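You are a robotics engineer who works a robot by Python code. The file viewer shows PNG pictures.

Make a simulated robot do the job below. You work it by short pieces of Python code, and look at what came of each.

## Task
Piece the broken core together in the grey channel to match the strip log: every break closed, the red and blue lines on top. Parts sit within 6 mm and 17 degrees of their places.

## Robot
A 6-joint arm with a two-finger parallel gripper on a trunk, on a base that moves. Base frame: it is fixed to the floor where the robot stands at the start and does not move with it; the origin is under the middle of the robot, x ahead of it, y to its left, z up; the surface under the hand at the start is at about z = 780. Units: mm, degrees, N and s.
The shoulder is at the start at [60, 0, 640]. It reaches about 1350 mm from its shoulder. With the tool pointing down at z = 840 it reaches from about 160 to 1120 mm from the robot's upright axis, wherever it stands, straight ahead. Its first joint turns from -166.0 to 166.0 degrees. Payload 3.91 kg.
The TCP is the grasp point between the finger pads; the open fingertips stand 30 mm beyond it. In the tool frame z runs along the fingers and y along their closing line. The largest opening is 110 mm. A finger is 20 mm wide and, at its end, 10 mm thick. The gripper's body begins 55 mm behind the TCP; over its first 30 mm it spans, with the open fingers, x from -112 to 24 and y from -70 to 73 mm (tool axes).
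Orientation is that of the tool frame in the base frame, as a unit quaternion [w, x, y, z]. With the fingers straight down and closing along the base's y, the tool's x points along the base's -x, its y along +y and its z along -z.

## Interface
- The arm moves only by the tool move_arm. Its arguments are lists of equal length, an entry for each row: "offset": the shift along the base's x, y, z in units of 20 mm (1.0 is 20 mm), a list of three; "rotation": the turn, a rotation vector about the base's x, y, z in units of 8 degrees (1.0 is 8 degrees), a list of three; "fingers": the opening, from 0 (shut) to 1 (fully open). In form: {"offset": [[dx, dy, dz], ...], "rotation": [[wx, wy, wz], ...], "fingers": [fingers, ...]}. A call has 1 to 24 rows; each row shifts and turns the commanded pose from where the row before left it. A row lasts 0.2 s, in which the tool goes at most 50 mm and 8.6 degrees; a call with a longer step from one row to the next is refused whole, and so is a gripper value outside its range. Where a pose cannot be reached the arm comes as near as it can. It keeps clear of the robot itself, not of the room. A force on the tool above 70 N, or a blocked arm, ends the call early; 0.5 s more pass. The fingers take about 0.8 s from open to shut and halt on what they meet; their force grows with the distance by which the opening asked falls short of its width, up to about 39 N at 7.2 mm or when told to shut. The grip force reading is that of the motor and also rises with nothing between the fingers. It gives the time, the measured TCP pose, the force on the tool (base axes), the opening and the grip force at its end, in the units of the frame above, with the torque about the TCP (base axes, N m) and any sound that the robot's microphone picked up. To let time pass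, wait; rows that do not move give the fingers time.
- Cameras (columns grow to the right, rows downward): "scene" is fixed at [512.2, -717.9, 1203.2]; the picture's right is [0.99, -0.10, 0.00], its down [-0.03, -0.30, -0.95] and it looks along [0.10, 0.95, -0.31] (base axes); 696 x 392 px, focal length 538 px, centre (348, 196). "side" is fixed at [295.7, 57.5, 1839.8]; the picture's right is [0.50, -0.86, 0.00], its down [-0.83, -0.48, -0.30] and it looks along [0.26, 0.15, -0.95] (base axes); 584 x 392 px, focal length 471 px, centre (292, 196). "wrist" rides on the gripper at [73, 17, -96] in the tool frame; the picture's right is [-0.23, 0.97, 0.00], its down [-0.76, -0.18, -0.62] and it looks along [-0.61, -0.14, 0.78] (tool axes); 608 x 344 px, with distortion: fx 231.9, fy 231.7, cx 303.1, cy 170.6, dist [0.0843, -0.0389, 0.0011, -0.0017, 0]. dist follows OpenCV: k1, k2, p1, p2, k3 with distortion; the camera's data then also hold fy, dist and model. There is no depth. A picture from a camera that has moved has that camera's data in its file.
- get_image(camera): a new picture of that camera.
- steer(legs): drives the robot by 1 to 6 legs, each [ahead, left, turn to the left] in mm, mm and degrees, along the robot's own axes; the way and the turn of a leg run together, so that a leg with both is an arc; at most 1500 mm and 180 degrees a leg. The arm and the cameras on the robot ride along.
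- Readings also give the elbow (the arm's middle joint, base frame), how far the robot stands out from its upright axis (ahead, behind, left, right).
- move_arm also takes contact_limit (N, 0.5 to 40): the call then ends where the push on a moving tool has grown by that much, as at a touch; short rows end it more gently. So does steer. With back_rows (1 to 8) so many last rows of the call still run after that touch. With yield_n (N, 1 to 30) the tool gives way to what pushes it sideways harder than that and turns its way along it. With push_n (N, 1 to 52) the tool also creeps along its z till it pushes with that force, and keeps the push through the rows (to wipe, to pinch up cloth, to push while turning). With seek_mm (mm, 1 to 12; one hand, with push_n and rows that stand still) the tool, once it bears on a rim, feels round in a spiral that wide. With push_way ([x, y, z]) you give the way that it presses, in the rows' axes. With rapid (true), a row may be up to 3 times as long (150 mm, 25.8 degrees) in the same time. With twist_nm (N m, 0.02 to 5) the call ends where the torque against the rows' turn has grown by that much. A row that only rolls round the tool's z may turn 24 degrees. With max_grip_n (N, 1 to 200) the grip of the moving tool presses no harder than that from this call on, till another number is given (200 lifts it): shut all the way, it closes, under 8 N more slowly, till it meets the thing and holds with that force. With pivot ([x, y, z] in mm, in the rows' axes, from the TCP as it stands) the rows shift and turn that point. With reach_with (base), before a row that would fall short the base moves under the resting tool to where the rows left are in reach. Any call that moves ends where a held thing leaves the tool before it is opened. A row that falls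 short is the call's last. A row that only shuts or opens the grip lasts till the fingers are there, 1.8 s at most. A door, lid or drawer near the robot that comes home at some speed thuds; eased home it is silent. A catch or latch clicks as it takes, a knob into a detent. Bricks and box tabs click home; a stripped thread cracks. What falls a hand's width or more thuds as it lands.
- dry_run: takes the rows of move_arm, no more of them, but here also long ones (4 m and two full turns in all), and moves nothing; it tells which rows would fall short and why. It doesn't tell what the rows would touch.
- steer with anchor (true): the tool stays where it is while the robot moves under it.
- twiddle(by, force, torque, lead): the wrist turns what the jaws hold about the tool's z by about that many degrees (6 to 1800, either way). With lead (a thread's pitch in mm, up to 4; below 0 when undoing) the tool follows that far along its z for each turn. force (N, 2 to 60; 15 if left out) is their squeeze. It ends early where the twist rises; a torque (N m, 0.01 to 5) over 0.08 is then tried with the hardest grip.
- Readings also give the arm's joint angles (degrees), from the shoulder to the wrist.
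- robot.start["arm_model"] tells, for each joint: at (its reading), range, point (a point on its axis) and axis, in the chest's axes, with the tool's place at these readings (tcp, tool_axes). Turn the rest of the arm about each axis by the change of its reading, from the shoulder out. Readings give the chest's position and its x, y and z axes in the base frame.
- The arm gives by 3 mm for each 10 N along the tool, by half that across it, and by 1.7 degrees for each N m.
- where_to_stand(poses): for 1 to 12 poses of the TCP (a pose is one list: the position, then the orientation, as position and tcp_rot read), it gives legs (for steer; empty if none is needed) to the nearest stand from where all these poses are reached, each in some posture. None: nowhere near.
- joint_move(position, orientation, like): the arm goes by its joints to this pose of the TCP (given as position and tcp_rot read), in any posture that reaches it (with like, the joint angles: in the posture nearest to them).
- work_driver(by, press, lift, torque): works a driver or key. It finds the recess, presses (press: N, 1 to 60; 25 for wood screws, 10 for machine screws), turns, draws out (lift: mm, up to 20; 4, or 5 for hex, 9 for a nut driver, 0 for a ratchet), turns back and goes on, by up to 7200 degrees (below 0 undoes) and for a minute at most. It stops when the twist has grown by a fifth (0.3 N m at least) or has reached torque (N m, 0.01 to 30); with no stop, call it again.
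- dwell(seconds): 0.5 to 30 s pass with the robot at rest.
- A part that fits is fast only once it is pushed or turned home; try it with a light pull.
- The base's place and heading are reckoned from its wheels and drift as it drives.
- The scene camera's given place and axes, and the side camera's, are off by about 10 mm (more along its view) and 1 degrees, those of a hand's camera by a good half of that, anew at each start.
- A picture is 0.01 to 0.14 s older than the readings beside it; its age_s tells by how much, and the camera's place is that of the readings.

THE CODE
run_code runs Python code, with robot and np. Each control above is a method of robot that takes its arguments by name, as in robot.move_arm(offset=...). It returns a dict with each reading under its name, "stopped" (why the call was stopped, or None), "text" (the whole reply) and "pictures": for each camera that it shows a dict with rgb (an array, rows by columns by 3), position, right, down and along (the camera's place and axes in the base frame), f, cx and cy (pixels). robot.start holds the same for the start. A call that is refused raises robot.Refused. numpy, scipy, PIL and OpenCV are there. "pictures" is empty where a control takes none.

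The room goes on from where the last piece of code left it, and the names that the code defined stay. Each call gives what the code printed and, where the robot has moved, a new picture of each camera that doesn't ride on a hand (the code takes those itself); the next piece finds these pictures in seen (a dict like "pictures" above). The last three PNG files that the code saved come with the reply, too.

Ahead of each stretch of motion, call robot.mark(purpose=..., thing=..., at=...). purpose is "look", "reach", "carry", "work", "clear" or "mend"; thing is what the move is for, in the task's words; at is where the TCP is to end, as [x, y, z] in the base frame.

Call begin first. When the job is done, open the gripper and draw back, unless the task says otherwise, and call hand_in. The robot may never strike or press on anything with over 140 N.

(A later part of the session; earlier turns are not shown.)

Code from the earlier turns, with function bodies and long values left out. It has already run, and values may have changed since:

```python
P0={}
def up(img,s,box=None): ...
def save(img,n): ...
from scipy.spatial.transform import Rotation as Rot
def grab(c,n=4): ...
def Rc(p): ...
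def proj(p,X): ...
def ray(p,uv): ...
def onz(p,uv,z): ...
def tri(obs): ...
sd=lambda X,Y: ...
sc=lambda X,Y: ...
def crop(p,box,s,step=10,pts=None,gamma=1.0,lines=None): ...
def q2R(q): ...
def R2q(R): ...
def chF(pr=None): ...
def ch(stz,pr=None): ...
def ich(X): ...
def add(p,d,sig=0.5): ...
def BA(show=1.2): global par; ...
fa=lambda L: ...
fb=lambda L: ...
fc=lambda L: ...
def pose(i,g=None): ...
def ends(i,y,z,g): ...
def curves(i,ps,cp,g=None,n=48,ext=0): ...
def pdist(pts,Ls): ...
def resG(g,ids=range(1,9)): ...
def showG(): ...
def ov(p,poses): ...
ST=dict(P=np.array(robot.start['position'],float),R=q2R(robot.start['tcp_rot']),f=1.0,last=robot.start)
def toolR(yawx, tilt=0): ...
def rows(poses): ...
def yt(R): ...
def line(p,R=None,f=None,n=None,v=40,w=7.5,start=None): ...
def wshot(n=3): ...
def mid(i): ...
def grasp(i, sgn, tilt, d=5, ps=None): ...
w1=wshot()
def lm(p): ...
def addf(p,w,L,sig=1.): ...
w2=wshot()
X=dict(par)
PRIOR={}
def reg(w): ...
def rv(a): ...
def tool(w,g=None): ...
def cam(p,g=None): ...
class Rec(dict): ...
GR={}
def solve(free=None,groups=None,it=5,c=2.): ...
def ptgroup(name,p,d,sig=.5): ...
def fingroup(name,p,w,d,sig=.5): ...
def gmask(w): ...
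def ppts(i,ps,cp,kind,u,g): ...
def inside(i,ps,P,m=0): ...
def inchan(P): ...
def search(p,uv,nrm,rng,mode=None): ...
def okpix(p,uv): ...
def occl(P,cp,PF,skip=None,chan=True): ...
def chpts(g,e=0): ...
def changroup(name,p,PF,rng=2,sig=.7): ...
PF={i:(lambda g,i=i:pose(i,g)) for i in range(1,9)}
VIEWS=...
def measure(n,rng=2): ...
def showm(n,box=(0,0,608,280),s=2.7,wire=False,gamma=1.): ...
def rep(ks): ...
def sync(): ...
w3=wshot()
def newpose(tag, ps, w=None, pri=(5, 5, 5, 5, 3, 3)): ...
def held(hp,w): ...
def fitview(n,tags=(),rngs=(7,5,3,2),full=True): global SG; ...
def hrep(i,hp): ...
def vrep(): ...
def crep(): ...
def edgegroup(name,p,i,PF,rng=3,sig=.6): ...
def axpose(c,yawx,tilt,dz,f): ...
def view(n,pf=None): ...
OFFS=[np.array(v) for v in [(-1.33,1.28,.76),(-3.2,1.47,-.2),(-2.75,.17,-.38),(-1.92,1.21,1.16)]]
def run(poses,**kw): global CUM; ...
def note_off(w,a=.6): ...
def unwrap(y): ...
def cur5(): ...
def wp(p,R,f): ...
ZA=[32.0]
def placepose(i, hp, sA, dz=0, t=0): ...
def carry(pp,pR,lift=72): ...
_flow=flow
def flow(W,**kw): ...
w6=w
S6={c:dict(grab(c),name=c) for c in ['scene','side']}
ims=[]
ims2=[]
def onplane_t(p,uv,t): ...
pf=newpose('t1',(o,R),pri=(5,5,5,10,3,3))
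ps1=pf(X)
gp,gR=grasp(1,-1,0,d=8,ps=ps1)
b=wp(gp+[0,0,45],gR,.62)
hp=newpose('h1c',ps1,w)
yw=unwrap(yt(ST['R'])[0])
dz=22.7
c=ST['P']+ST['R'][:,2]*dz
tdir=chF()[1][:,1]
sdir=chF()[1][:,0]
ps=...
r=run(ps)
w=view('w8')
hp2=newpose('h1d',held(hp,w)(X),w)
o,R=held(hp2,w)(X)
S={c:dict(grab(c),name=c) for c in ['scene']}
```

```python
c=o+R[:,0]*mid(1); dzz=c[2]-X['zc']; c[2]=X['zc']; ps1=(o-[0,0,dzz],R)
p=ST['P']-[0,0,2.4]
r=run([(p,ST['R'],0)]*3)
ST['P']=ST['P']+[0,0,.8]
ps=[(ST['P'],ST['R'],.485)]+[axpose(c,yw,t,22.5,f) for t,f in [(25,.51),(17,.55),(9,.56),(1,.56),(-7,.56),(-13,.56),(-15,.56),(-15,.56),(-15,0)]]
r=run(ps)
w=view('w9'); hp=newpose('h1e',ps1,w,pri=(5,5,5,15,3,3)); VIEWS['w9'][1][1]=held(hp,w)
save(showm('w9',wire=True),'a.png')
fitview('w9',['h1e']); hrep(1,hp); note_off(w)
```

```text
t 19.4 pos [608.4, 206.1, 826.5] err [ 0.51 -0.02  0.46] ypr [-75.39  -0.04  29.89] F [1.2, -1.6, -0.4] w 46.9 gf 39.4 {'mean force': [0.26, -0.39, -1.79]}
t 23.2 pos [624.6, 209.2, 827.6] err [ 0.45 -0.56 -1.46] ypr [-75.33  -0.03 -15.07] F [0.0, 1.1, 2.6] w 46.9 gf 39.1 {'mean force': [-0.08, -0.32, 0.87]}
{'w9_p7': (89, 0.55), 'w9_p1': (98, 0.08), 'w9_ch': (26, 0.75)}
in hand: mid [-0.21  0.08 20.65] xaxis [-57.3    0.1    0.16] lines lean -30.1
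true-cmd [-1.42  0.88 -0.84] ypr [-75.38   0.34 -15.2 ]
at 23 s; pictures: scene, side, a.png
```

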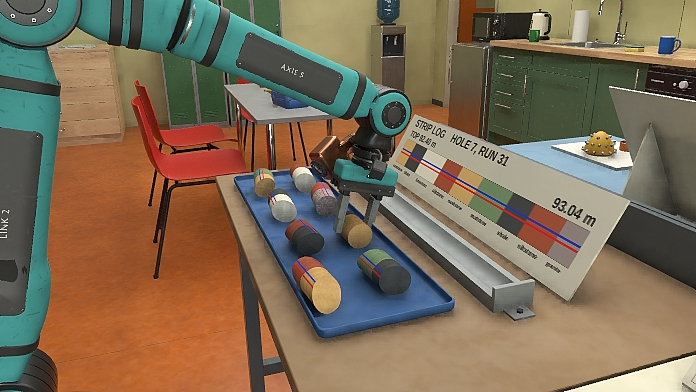

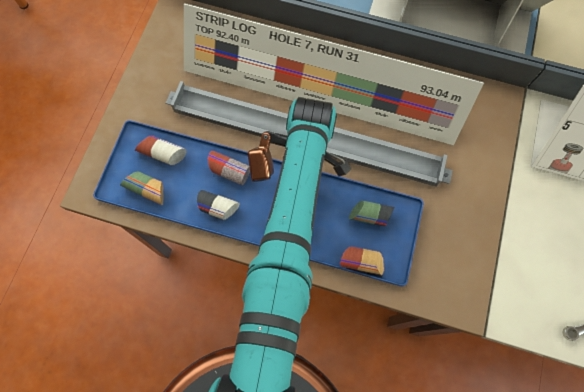

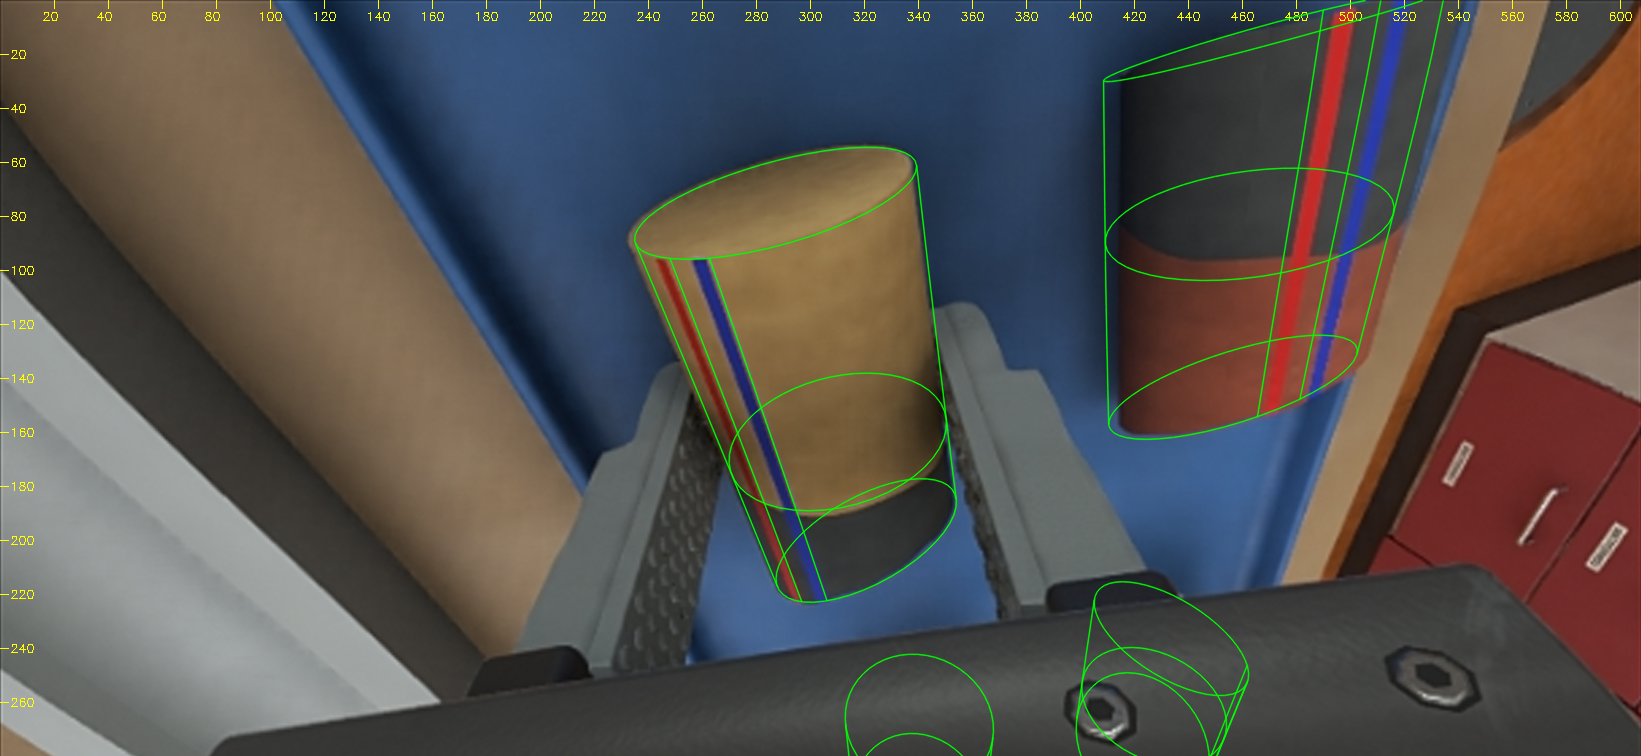

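```python
NT=[0]
def traypose(ps):
    NT[0]+=1; tag=f'T{NT[0]}'; o,R=ps; e=Rot.from_matrix(R).as_euler('ZYX',degrees=True)
    for k,v,sg in zip('xyca',[o[0],o[1],e[0],e[2]],(8,8,5,15)): X[tag+k]=float(v); PRIOR[tag+k]=(v,sg)
    f=lambda g:(np.array([g[tag+'x'],g[tag+'y'],g['zc']]),rv([0,0,g[tag+'c']])@rv([g[tag+'a'],0,0])); f.tag=tag; return f
def fview(n,c,pf):
    VIEWS[n]=(dict(grab(c),name=c),dict(pf)); return VIEWS[n][0]
def rolled(ps,dt,droll):
    o,R=ps; side=np.cross(R[:,0],[0,0,1]); return o+tdir*dt+side*np.radians(droll)*X['r'],R@rv([droll,0,0])
for i,dt,dr in [(2,-2.5,0),(3,-1,0),(4,-6,75),(5,-1,0),(6,-6,30),(7,-4,0),(8,-2.5,0)]: PF[i]=traypose(rolled(pose(i),dt,dr))
fview('sd9','side',{i:PF[i] for i in (2,3,4,5,6,8)}); fview('sc9','scene',{i:PF[i] for i in (2,3,4,5,6,7,8)})
VIEWS['w9'][1].update(PF)
fr={PF[i].tag+k for i in PF for k in 'xyca'}|{VIEWS['w9'][0]['id']+k for k in 'xyzabc'}
for k in 'xyzabc': X[VIEWS['w9'][0]['id']+k]=0.
for rng in (3,2,2,1.5):
    for n in ('sd9','sc9'): measure(n,rng)
    measure('w9',rng*2)
    solve(fr,[k for k in GR if k.split('_')[0] in('sd9','sc9','w9')])
SG=solve(); measure('w9',2.5); SG=solve()
def prep():
    for i,f in PF.items(): o,R=f(X); print(i,'mid',ich(o+R[:,0]*mid(i)),'ypr',Rot.from_matrix(R).as_euler('ZYX',degrees=True),'len %.1f'%(X[f'a{i}']+X[f'b{i}']))
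prep(); hrep(1,hp); OFFS.pop(); note_off(w); crep()
save(showm('sd9',(110,120,410,290),5.5,wire=True),'a.png'); save(showm('sc9',(240,155,440,325),7,wire=True),'b.png')
```

```text
2 mid [ 183.02 -237.97   27.55] ypr [-79.96   0.    46.18] len 69.5
3 mid [   9.41 -146.9    27.55] ypr [97.21  0.   61.13] len 89.8
4 mid [ 531.45 -260.34   27.55] ypr [-71.34   0.    45.34] len 74.9
5 mid [  10.16 -241.23   27.55] ypr [ 94.88   0.   -14.84] len 84.5
6 mid [ 526.49 -150.71   27.55] ypr [-72.07   0.    60.5 ] len 77.4
7 mid [ 354.92 -235.21   27.55] ypr [108.78   0.    15.42] len 74.3
8 mid [ 181.28 -143.83   27.55] ypr [-83.85   0.     1.63] len 83.3
in hand: mid [-0.3   0.09 20.78] xaxis [-57.3    0.06   0.19] lines lean -30.2
true-cmd [-2.95  0.21  0.34] ypr [-75.28   0.02 -15.07]
x0 677.36±0.76, y0 580.69±1.28, z0 779.79±0.63, yaw -77.01±0.09, L 650.14±1.49, W 34.07±0.10, w 22.47±0.09, h 22.73±0.11, r 23.71±0.06, zc 807.34±0.55, wristx -0.81±0.24, wristy -1.49±0.21, wristz 9.04±0.61, wrista -0.04±0.08, wristb 0.01±0.08, wristc 0.11±0.07, dcx -0.13±0.25, dcy -0.32±0.34, df -0.46±0.36, fo 0.72±0.20, fw 9.79±0.10
at 23 s; pictures: a.png, b.png
```

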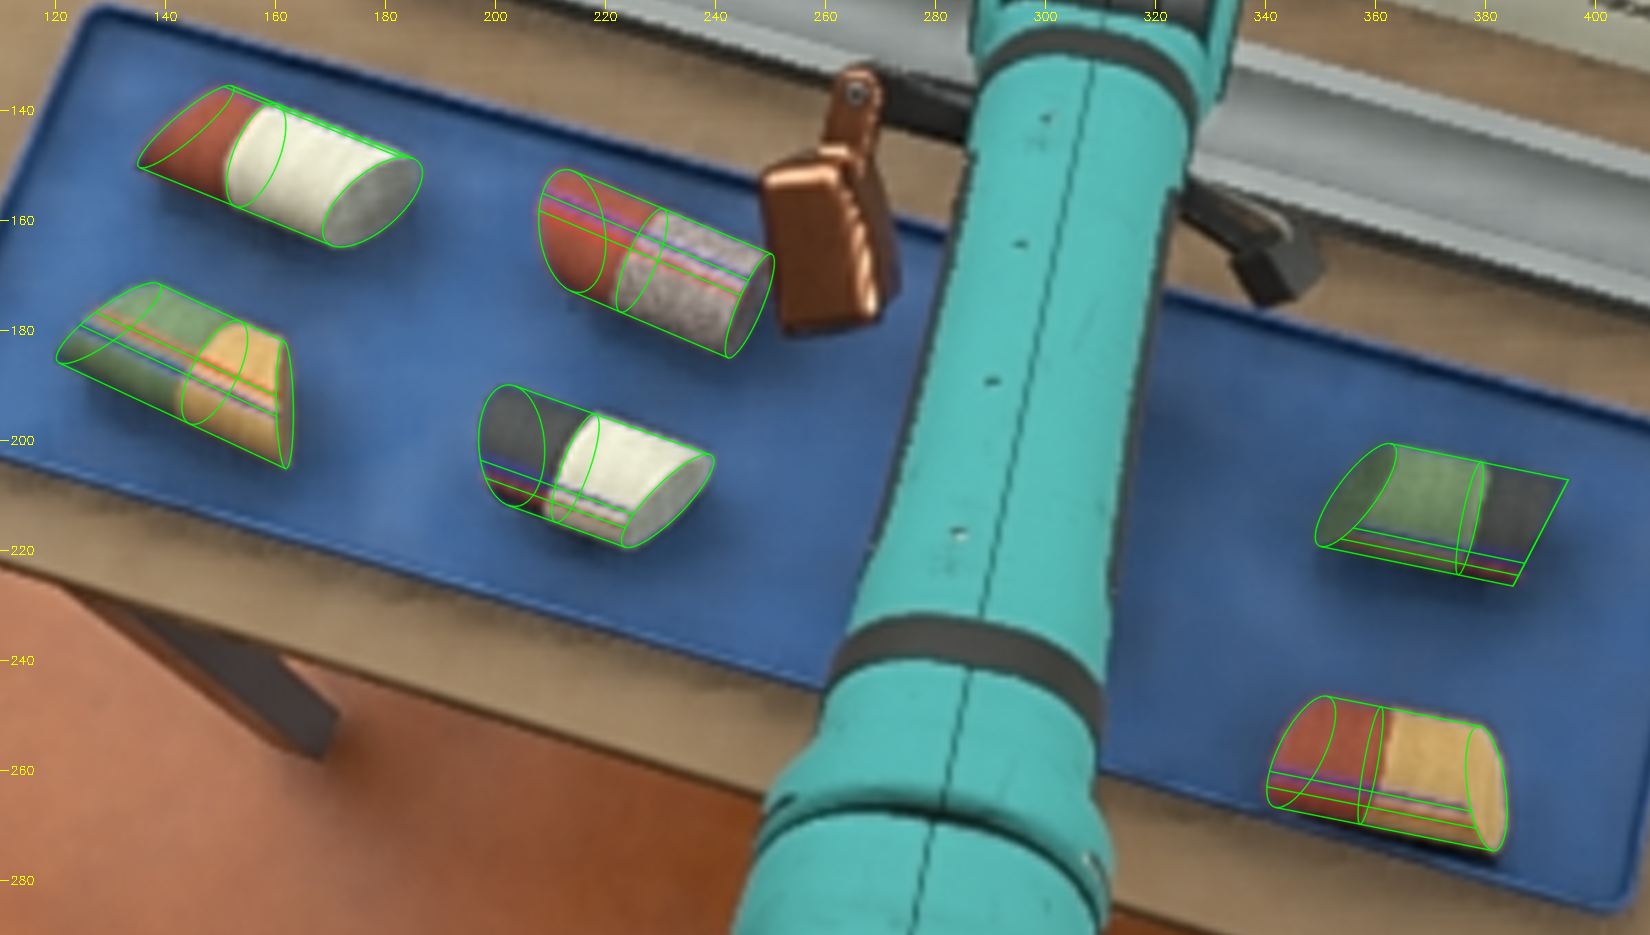

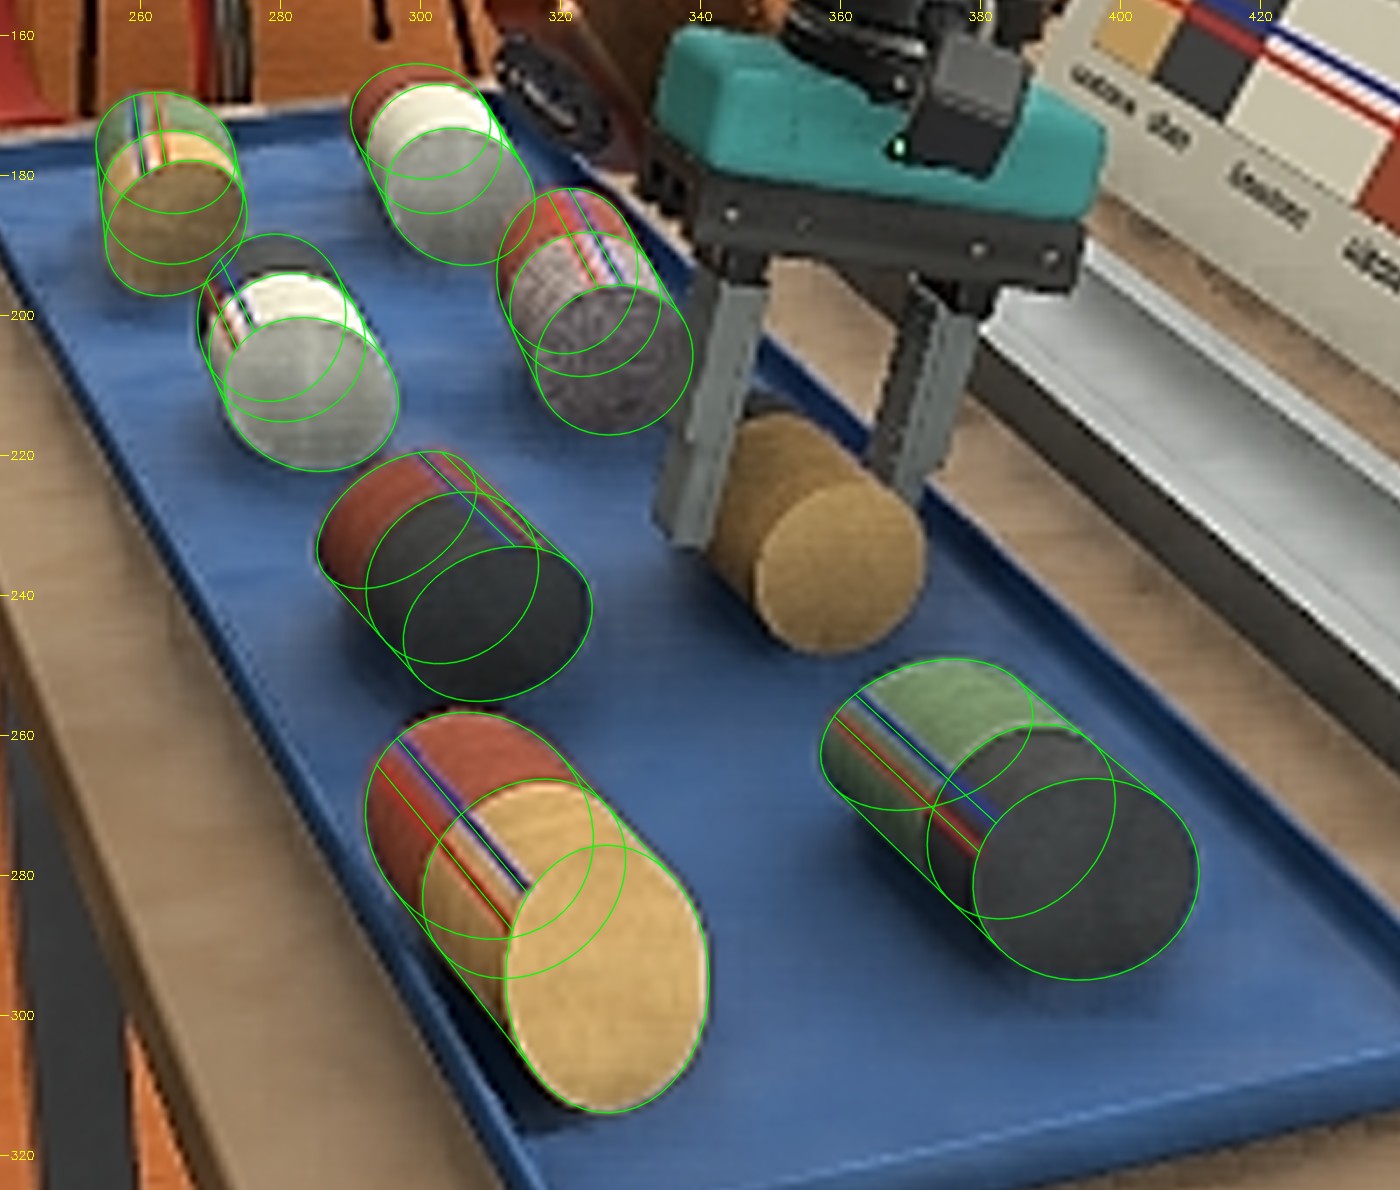

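```python
ST['P']=tool(w)[0]; dz=20.8; c=ST['P']+ST['R'][:,2]*dz; print(c); c[2]=X['zc']
def stroke(c,yw,t0,t1,dz,t2,dz2,shift=(0,0,0),f=.54,land=0.2):
    shift=np.array(shift,float); n=int(np.ceil(abs(t1-t0)/8.0)); c2=c+shift
    ps=[axpose(c+[0,0,3],yw,t0,dz,0)]+[axpose(c+shift*k/n+[0,0,4.5 if k<n else 2.5],yw,t0+(t1-t0)*k/n,dz,0) for k in range(1,n+1)]
    ps+=[axpose(c2+[0,0,land],yw,t1,dz,0)]*2+[axpose(c2+[0,0,land],yw,t1,dz,f)]
    n=int(np.ceil(abs(t2-t1)/8.0))
    ps+=[axpose(c2,yw,t1+(t2-t1)*k/n,dz2,f) for k in range(1,n+1)]+[axpose(c2,yw,t2,dz2,f),axpose(c2,yw,t2,dz2,0)]
    return ps
o,R=held(hp,w)(X); ps1=(o,R@rv([-30,0,0]))
ps=stroke(c,yw,-15,15,dz,-15,22.3,land=-.5)
robot.mark(purpose='mend',thing='core piece 1: roll its lines toward the top',at=ps[-1][0].tolist())
r=run(ps)
w=view('w10'); hp=newpose('h1f',ps1,w,pri=(5,5,5,15,3,3)); VIEWS['w10'][1][1]=held(hp,w)
fitview('w10',['h1f']); hrep(1,hp); note_off(w)
save(showm('w10',wire=True),'a.png')
```

```text
[619.36 207.62 807.25]
t 27.3 pos [624.9, 209.2, 829.2] err [-0.05  0.12  0.32] ypr [-75.25   0.06 -14.99] F [1.0, 0.3, 0.7] w 46.9 gf 38.6 {'mean force': [-0.01, 0.32, 0.74]}
{'w10_p7': (89, 0.24), 'w10_p1': (102, 0.09), 'w10_ch': (26, 0.11)}
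in hand: mid [-0.59  0.09 22.54] xaxis [-57.3   -0.12   0.17] lines lean -0.2
true-cmd [-3.27  0.24  0.44] ypr [-75.25   0.08 -14.89]
at 27 s; pictures: scene, side, a.png
```

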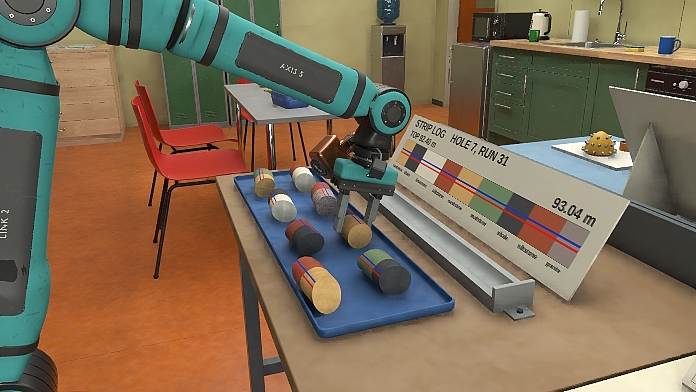

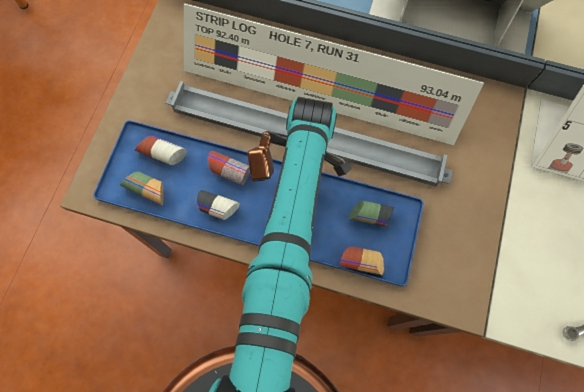

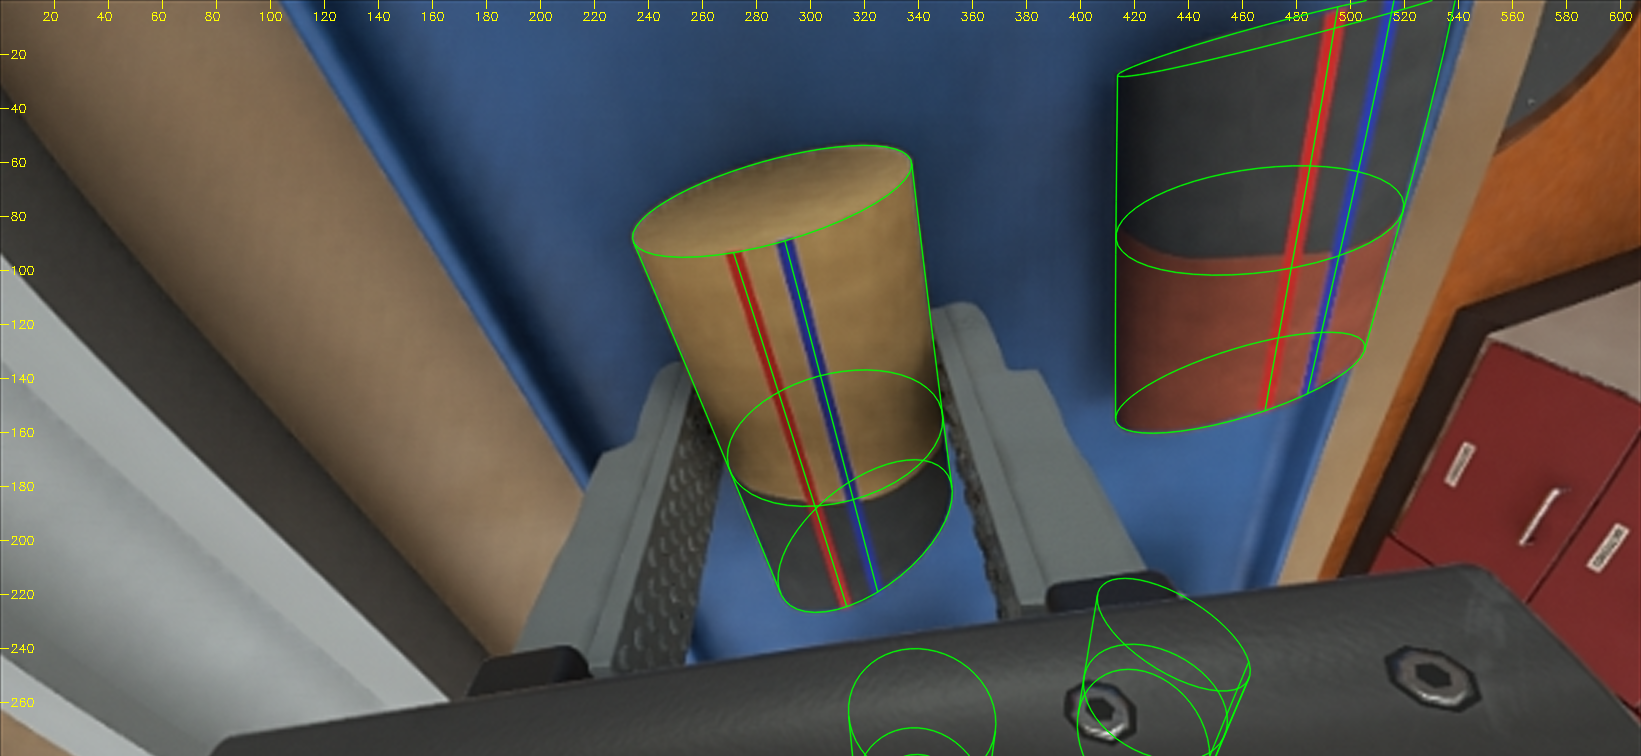

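```python
def flow(W,**kw):
    ps=_flow(W,**dict(dict(ease=(.3,.7)),**kw))
    if len(ps)>24:
        for e in [(.3,.7),(.45,.9),(.5,)]:
            p2=_flow(W,v=49,w=8.55,ease=e,tail=(.6,))
            if len(p2)<=24: return p2
    return ps
pp,pR=placepose(1,hp,10,20)
ps=carry(pp,pR); print(len(ps),[round(p[0][2]) for p in ps])
robot.mark(purpose='carry',thing='core piece 1 (sandstone/shale)',at=placepose(1,hp,4)[0].tolist())
r=run(ps)
w=view('w11'); VIEWS['w11'][1][1]=held(hp,w)
save(showm('w11',wire=True),'a.png')
if not r['stopped']:
    fitview('w11',[]); hrep(1,hp); crep(); note_off(w); o,R=held(hp,w)(X); print('A face',ich(o-R[:,0]*X['a1']),[X[w['id']+k] for k in 'xyzabc'])
    save(showm('w11'),'b.png')
```

```text
24 [840, 863, 884, 893, 897, 898, 899, 899, 899, 899, 899, 899, 898, 898, 898, 898, 897, 897, 896, 895, 892, 885, 870, 854]
t 32.7 pos [689.5, 532.4, 855.4] err [0.88 0.62 1.04] ypr [103.08   0.18   0.59] F [0.0, -0.1, -2.9] w 46.9 gf 38.9 {}
{'w11_p2': (37, 0.26), 'w11_p3': (84, 0.11), 'w11_p5': (9, 0.16), 'w11_p8': (15, 0.19), 'w11_p1': (102, 0.09), 'w11_ch': (32, 0.13)}
in hand: mid [-0.58  0.07 22.61] xaxis [-57.3   -0.08   0.14] lines lean -0.2
x0 677.27±0.61, y0 580.82±0.76, z0 779.66±0.50, yaw -76.99±0.08, L 650.20±1.04, W 34.08±0.08, w 22.49±0.08, h 22.75±0.10, r 23.72±0.04, zc 807.26±0.44, wristx -0.85±0.22, wristy -1.52±0.20, wristz 9.06±0.57, wrista -0.06±0.08, wristb 0.01±0.07, wristc 0.10±0.07, dcx -0.24±0.23, dcy -0.30±0.32, df -0.42±0.34, fo 0.70±0.19, fw 9.79±0.10
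true-cmd [-2.12  0.9   2.12] ypr [103.06   0.18   0.61]
A face [10.11  1.08 53.65] [np.float64(0.24811261903496176), np.float64(-0.14674898848324064), np.float64(0.541317585284862), np.float64(-0.010127499973840399), np.float64(0.01826499767461184), np.float64(-0.010599236781786738)]
at 33 s; pictures: scene, side, a.png, b.png
```

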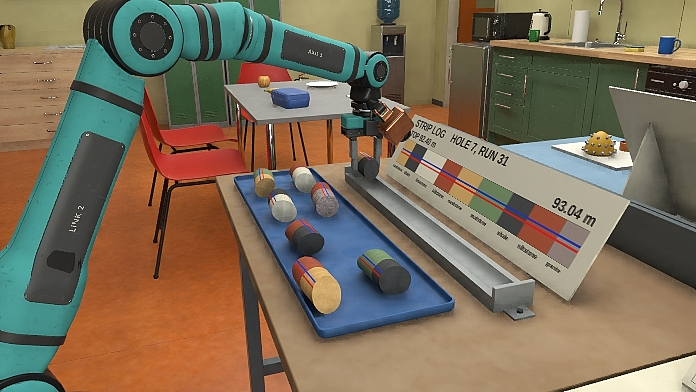

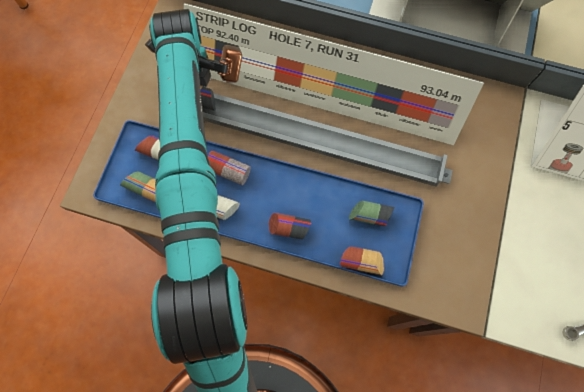

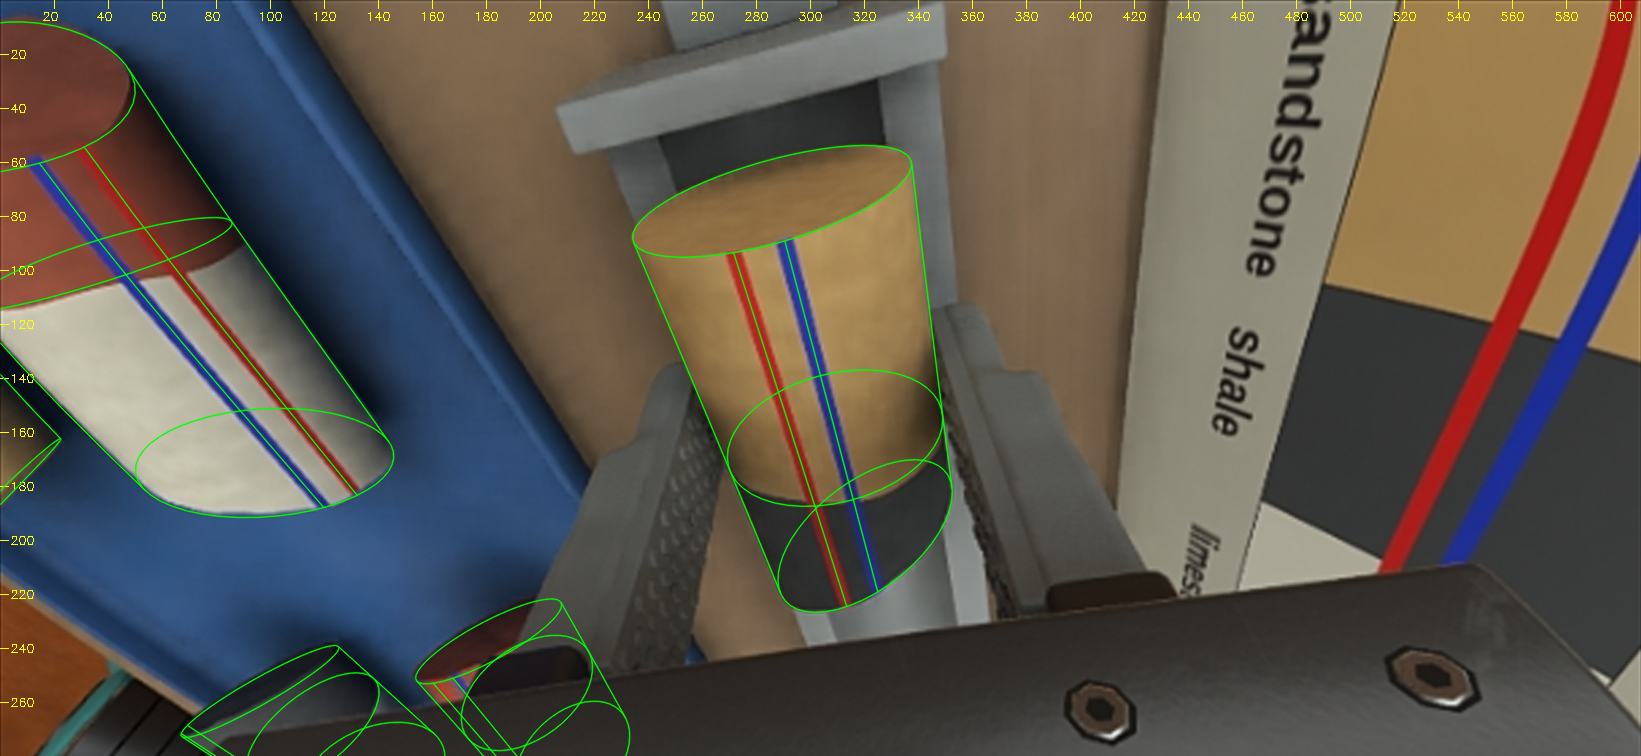

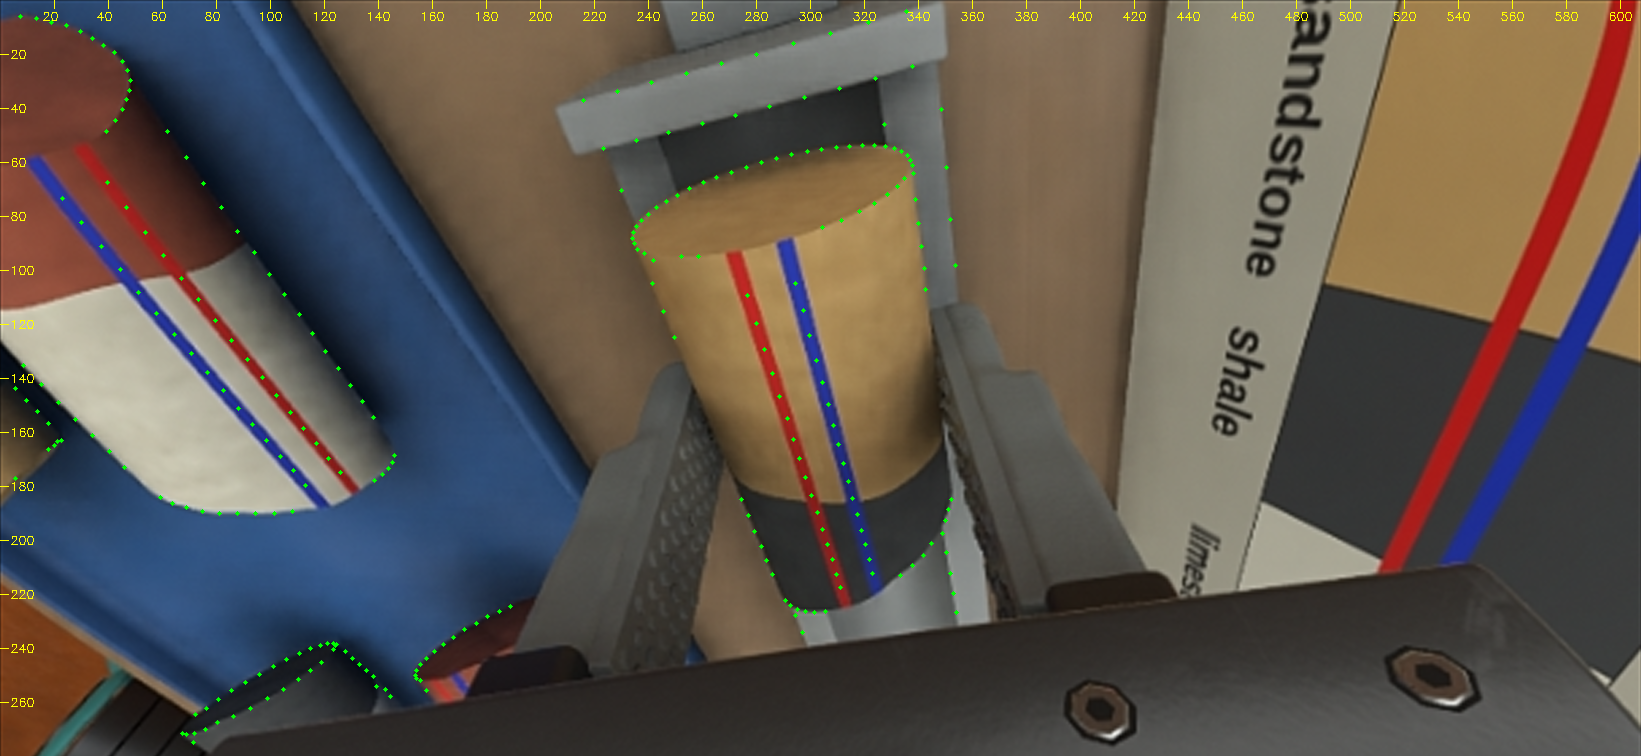

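```python
def onplane_s(p,uv,s):
    c=cam(p); a=ich(c['position']); d=ich(c['position']+ray(c,uv)[0])-a; return a+d*(s-a[0])/d[0]
print('trough bottom',onplane_s(P0['scene'],(358,176.9),0), 'total',sum(X[f'a{i}']+X[f'b{i}'] for i in range(1,9)),X['s0'],X['s9'])
ST['P']=tool(w)[0]; ST['R']=tool(w)[1]
pp,pR=placepose(1,hp,4.6,0)
ps=[placepose(1,hp,s,h)+(0,) for s,h in [(8,15),(6,9),(4.8,4),(4.6,1.5),(4.6,0),(4.6,0),(4.6,0),(4.6,0)]]
r=run(ps)
def seat(n,i,full=True):
    global w
    w=view(n); VIEWS[n][1][i]=held(hp,w); fitview(n,[],rngs=(4,3,2),full=full); note_off(w,1); o,R=held(hp,w)(X)
    print('A',ich(o-R[:,0]*X[f'a{i}']),'B',ich(o+R[:,0]*X[f'b{i}']),'roll %.1f'%Rot.from_matrix(R).as_euler('ZYX',degrees=True)[2],ST['last']['wrist_torque'])
seat('w12',1)
save(showm('w12'),'a.png')
```

```text
trough bottom [ 0.   -0.2   9.32] total 635.602559712632 4.669582230821845 645.9942340321871
t 34.4 pos [685.8, 535.9, 833.1] err [-1.53 -1.38 -1.16] ypr [103.07  -0.14  -0.18] F [2.6, 1.5, -0.6] w 46.9 gf 38.7 {'mean force': [2.89, 0.9, -1.22]}
{'w12_p2': (12, 0.25), 'w12_p3': (74, 0.12), 'w12_p1': (90, 0.12), 'w12_ch': (34, 0.15)}
true-cmd [-2.69 -0.67  1.63] ypr [103.12  -0.04  -0.07]
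A [ 6.14 -0.59 31.76] B [87.49 -0.53 31.51] roll 0.3 [-0.04, -0.04, 0.12]
at 34 s; pictures: scene, side, a.png
```

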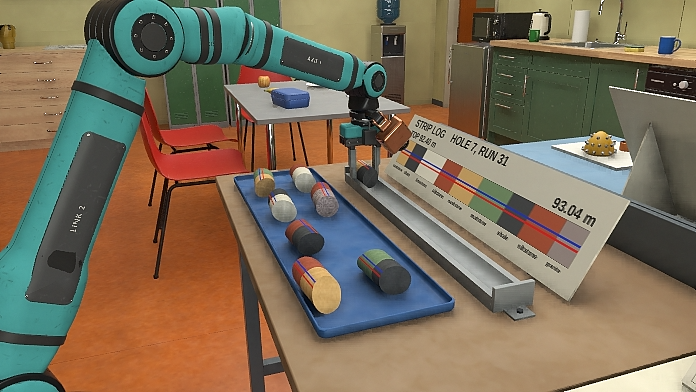

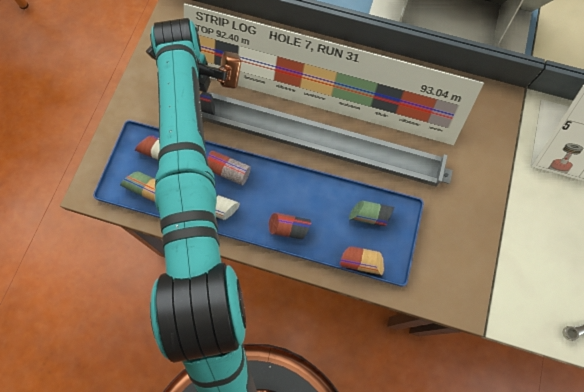

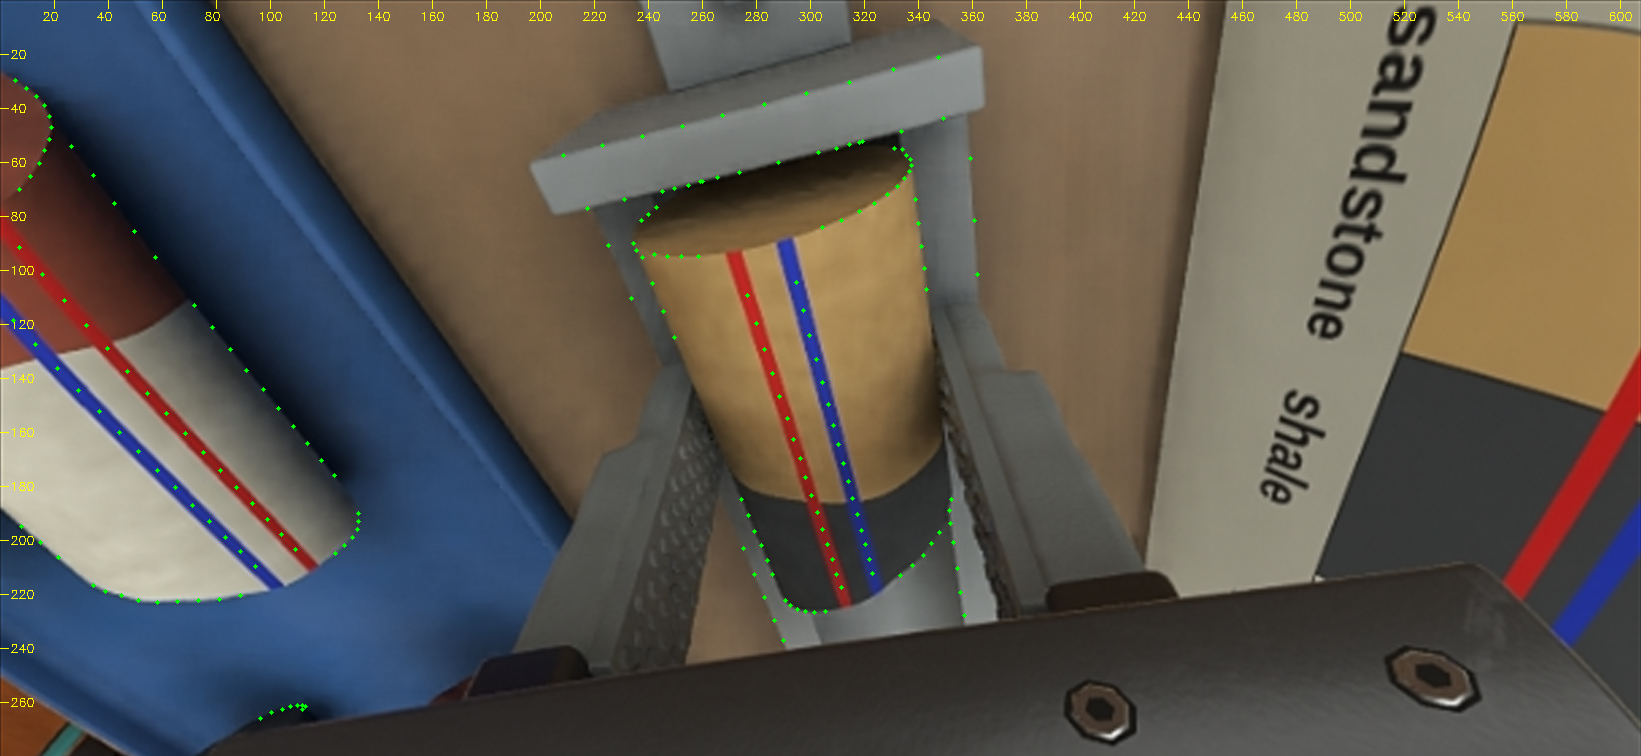

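```python
p=ST['P']+tdir*1.0-sdir*1.6-[0,0,.8]
r=run([(p,ST['R'],0)]*3)
robot.mark(purpose='clear',thing='core piece 1',at=(p+[0,0,60]).tolist())
r=run([(p,ST['R'],.56)])
def released(n,i):
    global w
    w=view(n); PF[i]=newpose(f'c{i}'+n,held(hp,w)(X),pri=(3,3,3,6,1,1)); VIEWS[n][1][i]=PF[i]; fitview(n,[f'c{i}'+n],rngs=(4,3,2)); note_off(w); chrep()
def chrep():
    last=0
    for i in sorted(PF):
        o,R=PF[i](X)
        if abs(ich(o)[1])<20:
            A=ich(o-R[:,0]*X[f'a{i}']);B=ich(o+R[:,0]*X[f'b{i}']); print(i,'A',A,'B',B,'roll %.1f gap %.2f'%(Rot.from_matrix(R).as_euler('ZYX',degrees=True)[2],A[0]-last)); last=B[0]
    return last
released('w13',1); prep()
save(showm('w13'),'a.png')
```

```text
t 35.1 pos [686.7, 537.6, 834.2] err [-0.68  0.1   1.23] ypr [103.07  -0.05  -0.25] F [2.9, -0.3, -0.3] w 46.9 gf 39.1 {'mean force': [3.18, -0.74, 0.62]}
t 36.1 pos [685.6, 538.6, 833.4] err [-1.78  1.1   0.43] ypr [103.07  -0.07  -0.09] F [-0.3, 0.0, -0.6] w 61.8 gf 0.0 {'mean force': [0.58, 0.28, -1.66]}
{'w13_p2': (9, 0.21), 'w13_p3': (77, 0.15), 'w13_p1': (100, 0.1), 'w13_ch': (38, 0.13)}
true-cmd [-4.11 -0.32  3.05] ypr [103.13  -0.01   0.01]
1 A [ 4.08  0.03 31.42] B [85.49 -0.01 31.33] roll -1.0 gap 4.08
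2 mid [ 182.89 -238.37   27.68] ypr [-79.76   0.    45.27] len 69.9
3 mid [   9.19 -147.26   27.68] ypr [97.98  0.   60.22] len 90.0
4 mid [ 532.1  -260.55   27.68] ypr [-71.28   0.    45.32] len 74.7
5 mid [  10.58 -241.38   27.68] ypr [ 94.77   0.   -15.13] len 84.8
6 mid [ 526.95 -150.85   27.68] ypr [-72.01   0.    60.48] len 77.5
7 mid [ 355.27 -235.32   27.68] ypr [108.91   0.    15.5 ] len 74.3
8 mid [ 181.31 -143.97   27.68] ypr [-83.8    0.     1.49] len 83.6
1 mid [44.78  0.01 31.37] ypr [-76.98   0.07  -0.97] len 81.4
at 36 s; pictures: scene, side, a.png
```

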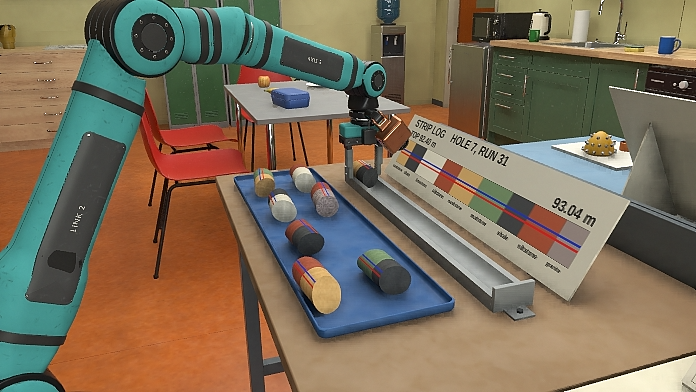

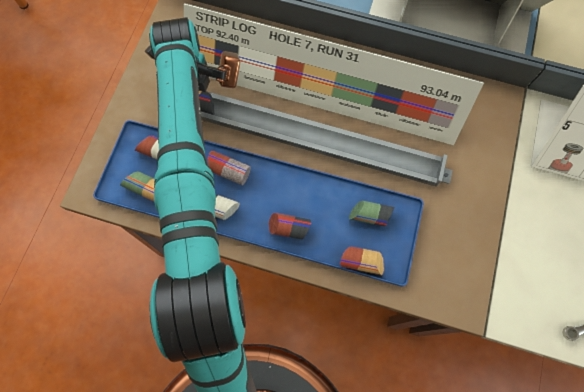

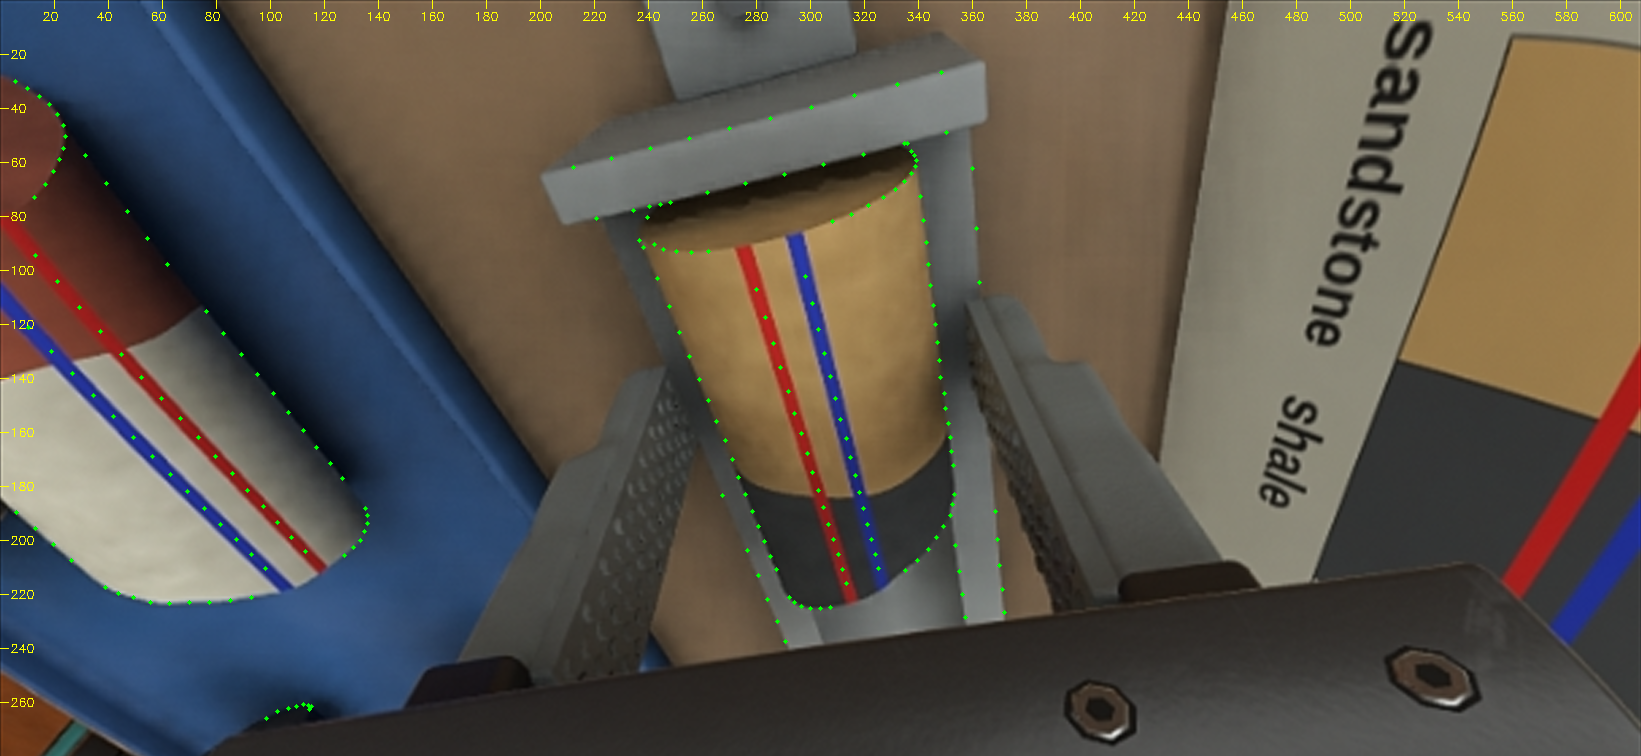

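```python
ZA[0]=31.4
def reach(i,sgn,tilt,d=7.5,back=38,f=.6,ztop=897):
    gp,gR=grasp(i,sgn,tilt,d,PF[i](X))
    a=cur5(); e=wp(gp-gR[:,2]*back,gR,f); b=a.copy(); b[2]=ztop; b[5]=f
    dd=wp(gp-gR[:,2]*(ztop-gp[2]),gR,f)
    if abs(e[3]-a[3])>100: b[3]+=(e[3]-a[3])*.04; dd[3]-=(e[3]-a[3])*.03
    return flow([a,b,dd,e],ease=(.5,)),gp
NAME={1:'sandstone/shale',2:'shale/limestone',3:'limestone/siltstone',4:'siltstone/sandstone',5:'sandstone/mudstone',6:'mudstone/shale',7:'shale/siltstone',8:'siltstone/granite'}
TH=lambda i:f'core piece {i} ({NAME[i]})'
def look(n):
    global w
    w=view(n); fitview(n,[],rngs=(4,3,2)); note_off(w,.8)
def grip(n,i,sgn,tilt,d=7.5,f=.58):
    global w,hp,r
    ps0=PF.pop(i)(X); gp,gR=grasp(i,sgn,tilt,d,ps0)
    r=run([(gp-gR[:,2]*h,gR,f) for h in (24,10,2,0,0)]+[(gp,gR,0)])
    inhand(n,i,ps0)
def inhand(n,i,ps0):
    global w,hp
    w=view(n); hp=newpose('h'+n,ps0,w,pri=(5,5,5,15,3,3)); VIEWS[n][1][i]=held(hp,w)
    fitview(n,['h'+n]); hrep(i,hp); note_off(w,1); save(showm(n,wire=True),'a.png')
ST['P']=ST['P']+[.5,.3,-.8]
ps,gp=reach(2,-1,15)
robot.mark(purpose='reach',thing=TH(2),at=gp.tolist())
r=run(ps); look('w14'); save(showm('w14',wire=True),'a.png')
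```

```text
t 38.6 pos [471.6, 345.7, 863.5] err [ 1.05 -0.78 -1.99] ypr [100.25  -0.21 -14.94] F [0.2, -0.5, -0.2] w 65.8 gf 0.0 {}
{'w14_p2': (94, 0.14), 'w14_p7': (17, 0.19), 'w14_p8': (63, 0.1), 'w14_ch': (72, 0.09)}
true-cmd [-2.05 -0.3   0.63] ypr [100.25  -0.21 -14.94]
at 39 s; pictures: scene, side, a.png
```

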